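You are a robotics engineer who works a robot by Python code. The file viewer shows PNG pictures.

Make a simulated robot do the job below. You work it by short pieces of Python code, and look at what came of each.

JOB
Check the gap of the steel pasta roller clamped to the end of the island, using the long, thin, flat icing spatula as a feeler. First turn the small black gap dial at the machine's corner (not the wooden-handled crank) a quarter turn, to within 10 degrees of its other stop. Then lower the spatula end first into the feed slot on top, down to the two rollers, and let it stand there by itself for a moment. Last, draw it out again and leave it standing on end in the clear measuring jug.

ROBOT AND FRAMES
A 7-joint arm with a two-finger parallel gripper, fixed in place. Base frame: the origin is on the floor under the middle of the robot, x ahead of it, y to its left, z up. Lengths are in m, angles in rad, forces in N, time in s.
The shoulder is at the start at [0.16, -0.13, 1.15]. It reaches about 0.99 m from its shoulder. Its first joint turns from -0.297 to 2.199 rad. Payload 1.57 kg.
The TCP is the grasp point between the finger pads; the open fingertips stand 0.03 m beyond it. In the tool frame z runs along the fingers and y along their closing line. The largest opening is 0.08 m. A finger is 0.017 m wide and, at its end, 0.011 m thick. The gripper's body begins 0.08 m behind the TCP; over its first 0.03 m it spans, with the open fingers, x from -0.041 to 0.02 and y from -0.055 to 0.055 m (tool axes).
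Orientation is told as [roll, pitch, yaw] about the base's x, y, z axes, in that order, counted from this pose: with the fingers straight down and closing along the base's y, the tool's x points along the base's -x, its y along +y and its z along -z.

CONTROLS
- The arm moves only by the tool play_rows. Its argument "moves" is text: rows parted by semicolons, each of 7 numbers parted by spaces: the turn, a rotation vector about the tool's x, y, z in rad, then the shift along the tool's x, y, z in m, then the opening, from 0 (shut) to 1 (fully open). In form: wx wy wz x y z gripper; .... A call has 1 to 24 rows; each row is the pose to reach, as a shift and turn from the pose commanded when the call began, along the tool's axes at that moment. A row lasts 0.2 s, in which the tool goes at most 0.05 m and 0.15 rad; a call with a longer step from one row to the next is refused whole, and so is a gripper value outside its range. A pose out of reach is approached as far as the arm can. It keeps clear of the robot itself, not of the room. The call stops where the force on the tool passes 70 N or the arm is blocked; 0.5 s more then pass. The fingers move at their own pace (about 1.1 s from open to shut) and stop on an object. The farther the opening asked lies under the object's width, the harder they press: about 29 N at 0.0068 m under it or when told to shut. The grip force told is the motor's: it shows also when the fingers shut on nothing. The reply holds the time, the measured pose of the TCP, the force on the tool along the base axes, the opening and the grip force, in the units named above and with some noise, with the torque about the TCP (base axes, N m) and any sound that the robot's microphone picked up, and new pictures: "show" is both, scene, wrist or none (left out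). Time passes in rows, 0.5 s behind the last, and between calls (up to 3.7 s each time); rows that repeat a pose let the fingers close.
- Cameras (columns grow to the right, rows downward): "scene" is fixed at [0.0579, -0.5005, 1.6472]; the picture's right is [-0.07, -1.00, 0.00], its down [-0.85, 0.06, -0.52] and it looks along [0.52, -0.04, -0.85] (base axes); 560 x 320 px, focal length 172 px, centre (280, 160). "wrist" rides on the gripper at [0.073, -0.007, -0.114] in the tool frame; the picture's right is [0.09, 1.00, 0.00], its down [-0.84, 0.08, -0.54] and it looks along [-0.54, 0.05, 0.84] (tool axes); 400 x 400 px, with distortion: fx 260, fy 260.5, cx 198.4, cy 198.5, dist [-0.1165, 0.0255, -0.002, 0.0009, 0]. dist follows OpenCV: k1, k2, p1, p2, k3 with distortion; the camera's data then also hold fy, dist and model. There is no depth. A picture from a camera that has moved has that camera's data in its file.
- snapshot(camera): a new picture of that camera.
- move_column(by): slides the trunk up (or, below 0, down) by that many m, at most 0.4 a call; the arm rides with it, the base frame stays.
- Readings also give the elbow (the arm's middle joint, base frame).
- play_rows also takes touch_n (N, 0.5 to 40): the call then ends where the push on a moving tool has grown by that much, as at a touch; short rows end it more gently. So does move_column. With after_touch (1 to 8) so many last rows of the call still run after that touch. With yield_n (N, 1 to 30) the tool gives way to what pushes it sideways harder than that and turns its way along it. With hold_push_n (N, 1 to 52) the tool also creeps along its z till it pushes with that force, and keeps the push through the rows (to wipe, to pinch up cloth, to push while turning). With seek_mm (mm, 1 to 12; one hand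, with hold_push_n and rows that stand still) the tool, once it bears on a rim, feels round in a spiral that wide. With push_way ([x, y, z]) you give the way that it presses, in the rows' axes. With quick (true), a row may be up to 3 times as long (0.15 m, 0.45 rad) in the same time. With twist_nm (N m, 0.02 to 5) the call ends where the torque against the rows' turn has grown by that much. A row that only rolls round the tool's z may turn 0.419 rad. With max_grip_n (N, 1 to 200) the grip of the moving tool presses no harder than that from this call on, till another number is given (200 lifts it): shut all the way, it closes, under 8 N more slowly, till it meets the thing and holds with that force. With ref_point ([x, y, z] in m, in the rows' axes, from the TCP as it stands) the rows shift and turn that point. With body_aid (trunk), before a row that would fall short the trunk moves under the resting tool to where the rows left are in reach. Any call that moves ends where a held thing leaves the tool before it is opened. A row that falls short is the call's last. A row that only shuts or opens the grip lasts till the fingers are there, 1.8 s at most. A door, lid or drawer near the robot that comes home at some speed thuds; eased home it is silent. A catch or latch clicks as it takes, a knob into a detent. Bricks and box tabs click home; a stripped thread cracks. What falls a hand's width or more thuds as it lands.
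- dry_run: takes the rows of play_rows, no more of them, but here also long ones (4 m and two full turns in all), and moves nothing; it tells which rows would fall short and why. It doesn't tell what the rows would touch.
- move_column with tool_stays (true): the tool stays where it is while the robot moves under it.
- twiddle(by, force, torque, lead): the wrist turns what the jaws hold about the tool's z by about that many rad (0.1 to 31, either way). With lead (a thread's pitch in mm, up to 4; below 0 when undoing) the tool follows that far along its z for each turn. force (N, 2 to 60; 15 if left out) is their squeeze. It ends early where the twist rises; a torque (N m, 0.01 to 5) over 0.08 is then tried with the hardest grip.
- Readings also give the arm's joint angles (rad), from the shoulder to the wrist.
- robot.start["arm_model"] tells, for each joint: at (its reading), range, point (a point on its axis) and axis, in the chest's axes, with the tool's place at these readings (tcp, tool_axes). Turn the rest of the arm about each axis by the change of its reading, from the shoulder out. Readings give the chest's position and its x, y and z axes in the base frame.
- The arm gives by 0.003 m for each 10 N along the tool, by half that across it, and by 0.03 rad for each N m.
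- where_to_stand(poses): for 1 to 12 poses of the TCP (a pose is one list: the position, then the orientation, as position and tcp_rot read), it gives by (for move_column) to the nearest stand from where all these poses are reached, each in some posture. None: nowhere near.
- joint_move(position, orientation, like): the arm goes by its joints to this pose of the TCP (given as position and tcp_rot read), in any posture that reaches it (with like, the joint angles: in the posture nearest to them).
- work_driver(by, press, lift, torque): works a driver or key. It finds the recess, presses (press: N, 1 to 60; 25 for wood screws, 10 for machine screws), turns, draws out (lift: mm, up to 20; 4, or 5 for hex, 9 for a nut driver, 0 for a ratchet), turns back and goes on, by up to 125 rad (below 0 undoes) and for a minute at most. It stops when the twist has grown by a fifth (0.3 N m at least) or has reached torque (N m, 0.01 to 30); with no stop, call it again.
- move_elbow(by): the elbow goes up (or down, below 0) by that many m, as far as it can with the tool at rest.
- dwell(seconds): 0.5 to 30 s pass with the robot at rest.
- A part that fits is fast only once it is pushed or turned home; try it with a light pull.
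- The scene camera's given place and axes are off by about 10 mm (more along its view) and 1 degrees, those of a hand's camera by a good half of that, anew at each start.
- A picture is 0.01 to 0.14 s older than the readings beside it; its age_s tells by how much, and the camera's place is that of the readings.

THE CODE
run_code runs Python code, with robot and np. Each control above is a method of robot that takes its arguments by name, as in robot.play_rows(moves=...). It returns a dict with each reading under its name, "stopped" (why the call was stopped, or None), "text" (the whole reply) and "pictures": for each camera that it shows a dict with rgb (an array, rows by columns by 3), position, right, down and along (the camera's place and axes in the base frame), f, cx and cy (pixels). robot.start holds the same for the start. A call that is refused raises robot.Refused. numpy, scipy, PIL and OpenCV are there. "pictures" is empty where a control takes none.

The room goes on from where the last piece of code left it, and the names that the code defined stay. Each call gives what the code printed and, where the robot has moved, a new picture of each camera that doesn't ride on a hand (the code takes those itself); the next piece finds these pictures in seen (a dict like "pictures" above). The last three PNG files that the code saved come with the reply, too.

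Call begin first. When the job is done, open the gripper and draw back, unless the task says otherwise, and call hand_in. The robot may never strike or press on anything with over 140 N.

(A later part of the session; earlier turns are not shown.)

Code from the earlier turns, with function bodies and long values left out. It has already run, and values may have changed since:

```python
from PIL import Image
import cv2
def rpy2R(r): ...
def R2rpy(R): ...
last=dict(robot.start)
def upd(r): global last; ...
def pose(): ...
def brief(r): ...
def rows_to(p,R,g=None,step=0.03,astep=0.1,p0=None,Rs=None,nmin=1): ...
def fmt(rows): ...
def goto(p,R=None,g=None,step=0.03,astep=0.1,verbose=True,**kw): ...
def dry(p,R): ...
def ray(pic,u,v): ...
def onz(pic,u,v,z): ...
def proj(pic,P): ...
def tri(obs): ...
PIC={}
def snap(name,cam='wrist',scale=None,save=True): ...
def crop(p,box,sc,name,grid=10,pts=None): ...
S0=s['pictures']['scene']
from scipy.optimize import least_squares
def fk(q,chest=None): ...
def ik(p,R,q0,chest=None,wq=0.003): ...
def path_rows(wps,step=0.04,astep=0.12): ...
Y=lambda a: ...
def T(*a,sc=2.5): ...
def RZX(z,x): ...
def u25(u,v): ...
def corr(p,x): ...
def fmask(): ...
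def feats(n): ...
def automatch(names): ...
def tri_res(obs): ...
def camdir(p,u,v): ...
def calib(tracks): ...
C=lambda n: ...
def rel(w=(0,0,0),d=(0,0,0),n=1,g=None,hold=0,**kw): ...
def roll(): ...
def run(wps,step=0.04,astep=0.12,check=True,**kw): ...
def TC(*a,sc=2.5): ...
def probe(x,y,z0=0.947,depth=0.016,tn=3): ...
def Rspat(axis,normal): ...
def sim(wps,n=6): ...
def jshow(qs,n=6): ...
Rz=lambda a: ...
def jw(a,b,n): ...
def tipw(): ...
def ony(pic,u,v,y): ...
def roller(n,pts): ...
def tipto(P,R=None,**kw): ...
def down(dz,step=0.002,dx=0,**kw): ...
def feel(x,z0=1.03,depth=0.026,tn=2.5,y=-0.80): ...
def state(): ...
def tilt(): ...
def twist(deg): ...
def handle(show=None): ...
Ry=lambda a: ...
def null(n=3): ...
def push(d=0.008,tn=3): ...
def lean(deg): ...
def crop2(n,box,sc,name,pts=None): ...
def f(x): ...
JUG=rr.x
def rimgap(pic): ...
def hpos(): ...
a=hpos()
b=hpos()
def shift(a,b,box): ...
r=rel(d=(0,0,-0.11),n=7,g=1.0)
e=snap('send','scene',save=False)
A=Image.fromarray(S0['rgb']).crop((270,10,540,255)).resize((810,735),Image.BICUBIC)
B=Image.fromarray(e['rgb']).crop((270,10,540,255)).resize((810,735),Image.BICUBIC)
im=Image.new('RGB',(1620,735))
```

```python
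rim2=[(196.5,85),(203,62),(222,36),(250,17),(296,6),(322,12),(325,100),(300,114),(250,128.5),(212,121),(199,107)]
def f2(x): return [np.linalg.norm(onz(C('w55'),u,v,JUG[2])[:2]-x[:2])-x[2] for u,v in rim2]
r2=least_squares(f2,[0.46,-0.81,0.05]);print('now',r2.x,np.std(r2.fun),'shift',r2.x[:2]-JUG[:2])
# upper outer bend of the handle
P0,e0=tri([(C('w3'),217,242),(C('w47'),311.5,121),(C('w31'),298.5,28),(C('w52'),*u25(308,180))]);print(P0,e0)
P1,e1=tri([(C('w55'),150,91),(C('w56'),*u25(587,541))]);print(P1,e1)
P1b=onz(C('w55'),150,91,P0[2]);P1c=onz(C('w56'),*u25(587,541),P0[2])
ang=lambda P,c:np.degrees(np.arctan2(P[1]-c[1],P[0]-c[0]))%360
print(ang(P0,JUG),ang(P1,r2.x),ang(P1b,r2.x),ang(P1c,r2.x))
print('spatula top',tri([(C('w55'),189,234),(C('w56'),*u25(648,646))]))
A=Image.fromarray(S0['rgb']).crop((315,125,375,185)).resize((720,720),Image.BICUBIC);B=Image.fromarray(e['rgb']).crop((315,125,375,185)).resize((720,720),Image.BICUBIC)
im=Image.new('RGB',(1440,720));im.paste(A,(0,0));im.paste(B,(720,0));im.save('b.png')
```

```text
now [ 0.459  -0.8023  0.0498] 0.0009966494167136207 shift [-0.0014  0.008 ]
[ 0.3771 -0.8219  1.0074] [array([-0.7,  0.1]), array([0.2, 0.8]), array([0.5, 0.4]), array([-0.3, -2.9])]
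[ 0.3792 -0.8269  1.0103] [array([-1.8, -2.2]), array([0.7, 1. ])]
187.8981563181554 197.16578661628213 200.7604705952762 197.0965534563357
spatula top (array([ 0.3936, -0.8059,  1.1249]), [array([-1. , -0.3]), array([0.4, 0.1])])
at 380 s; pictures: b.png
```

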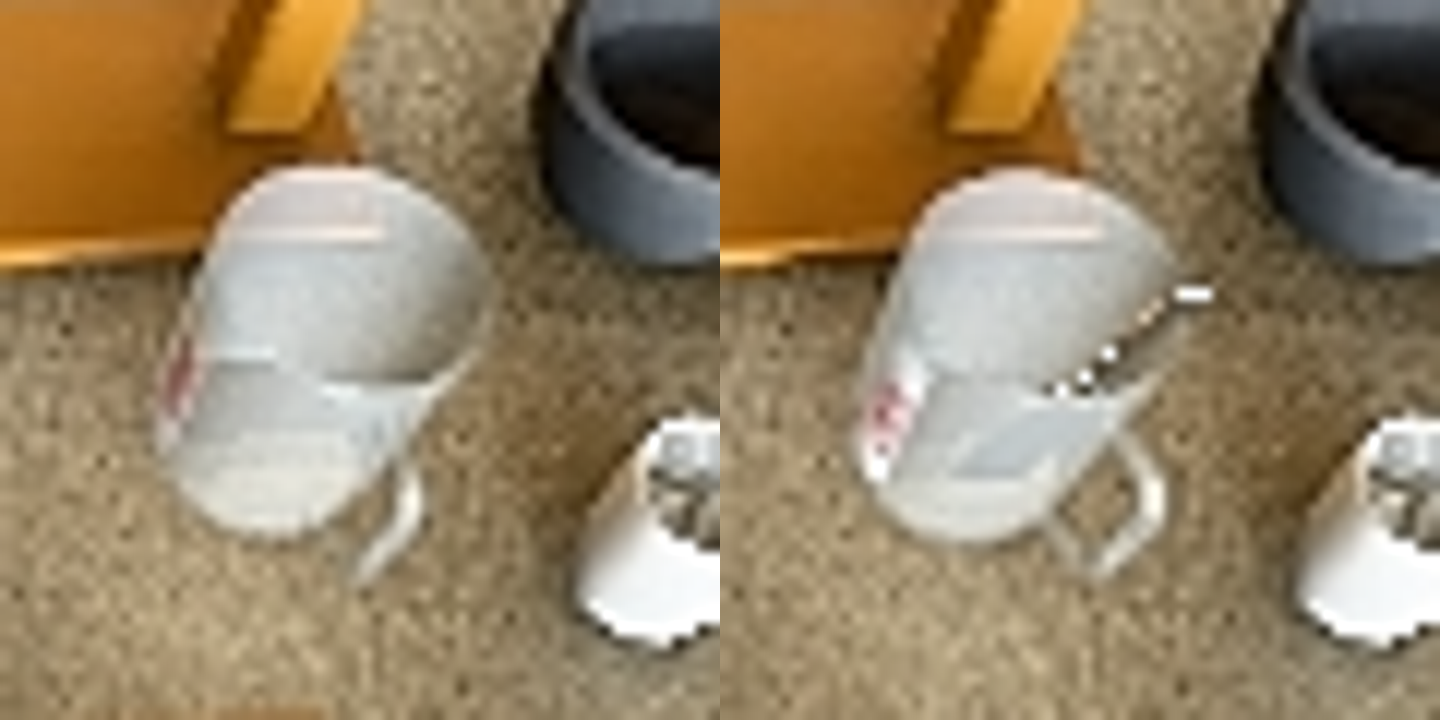

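Request:
hand_in()

```text
Handed in.
```

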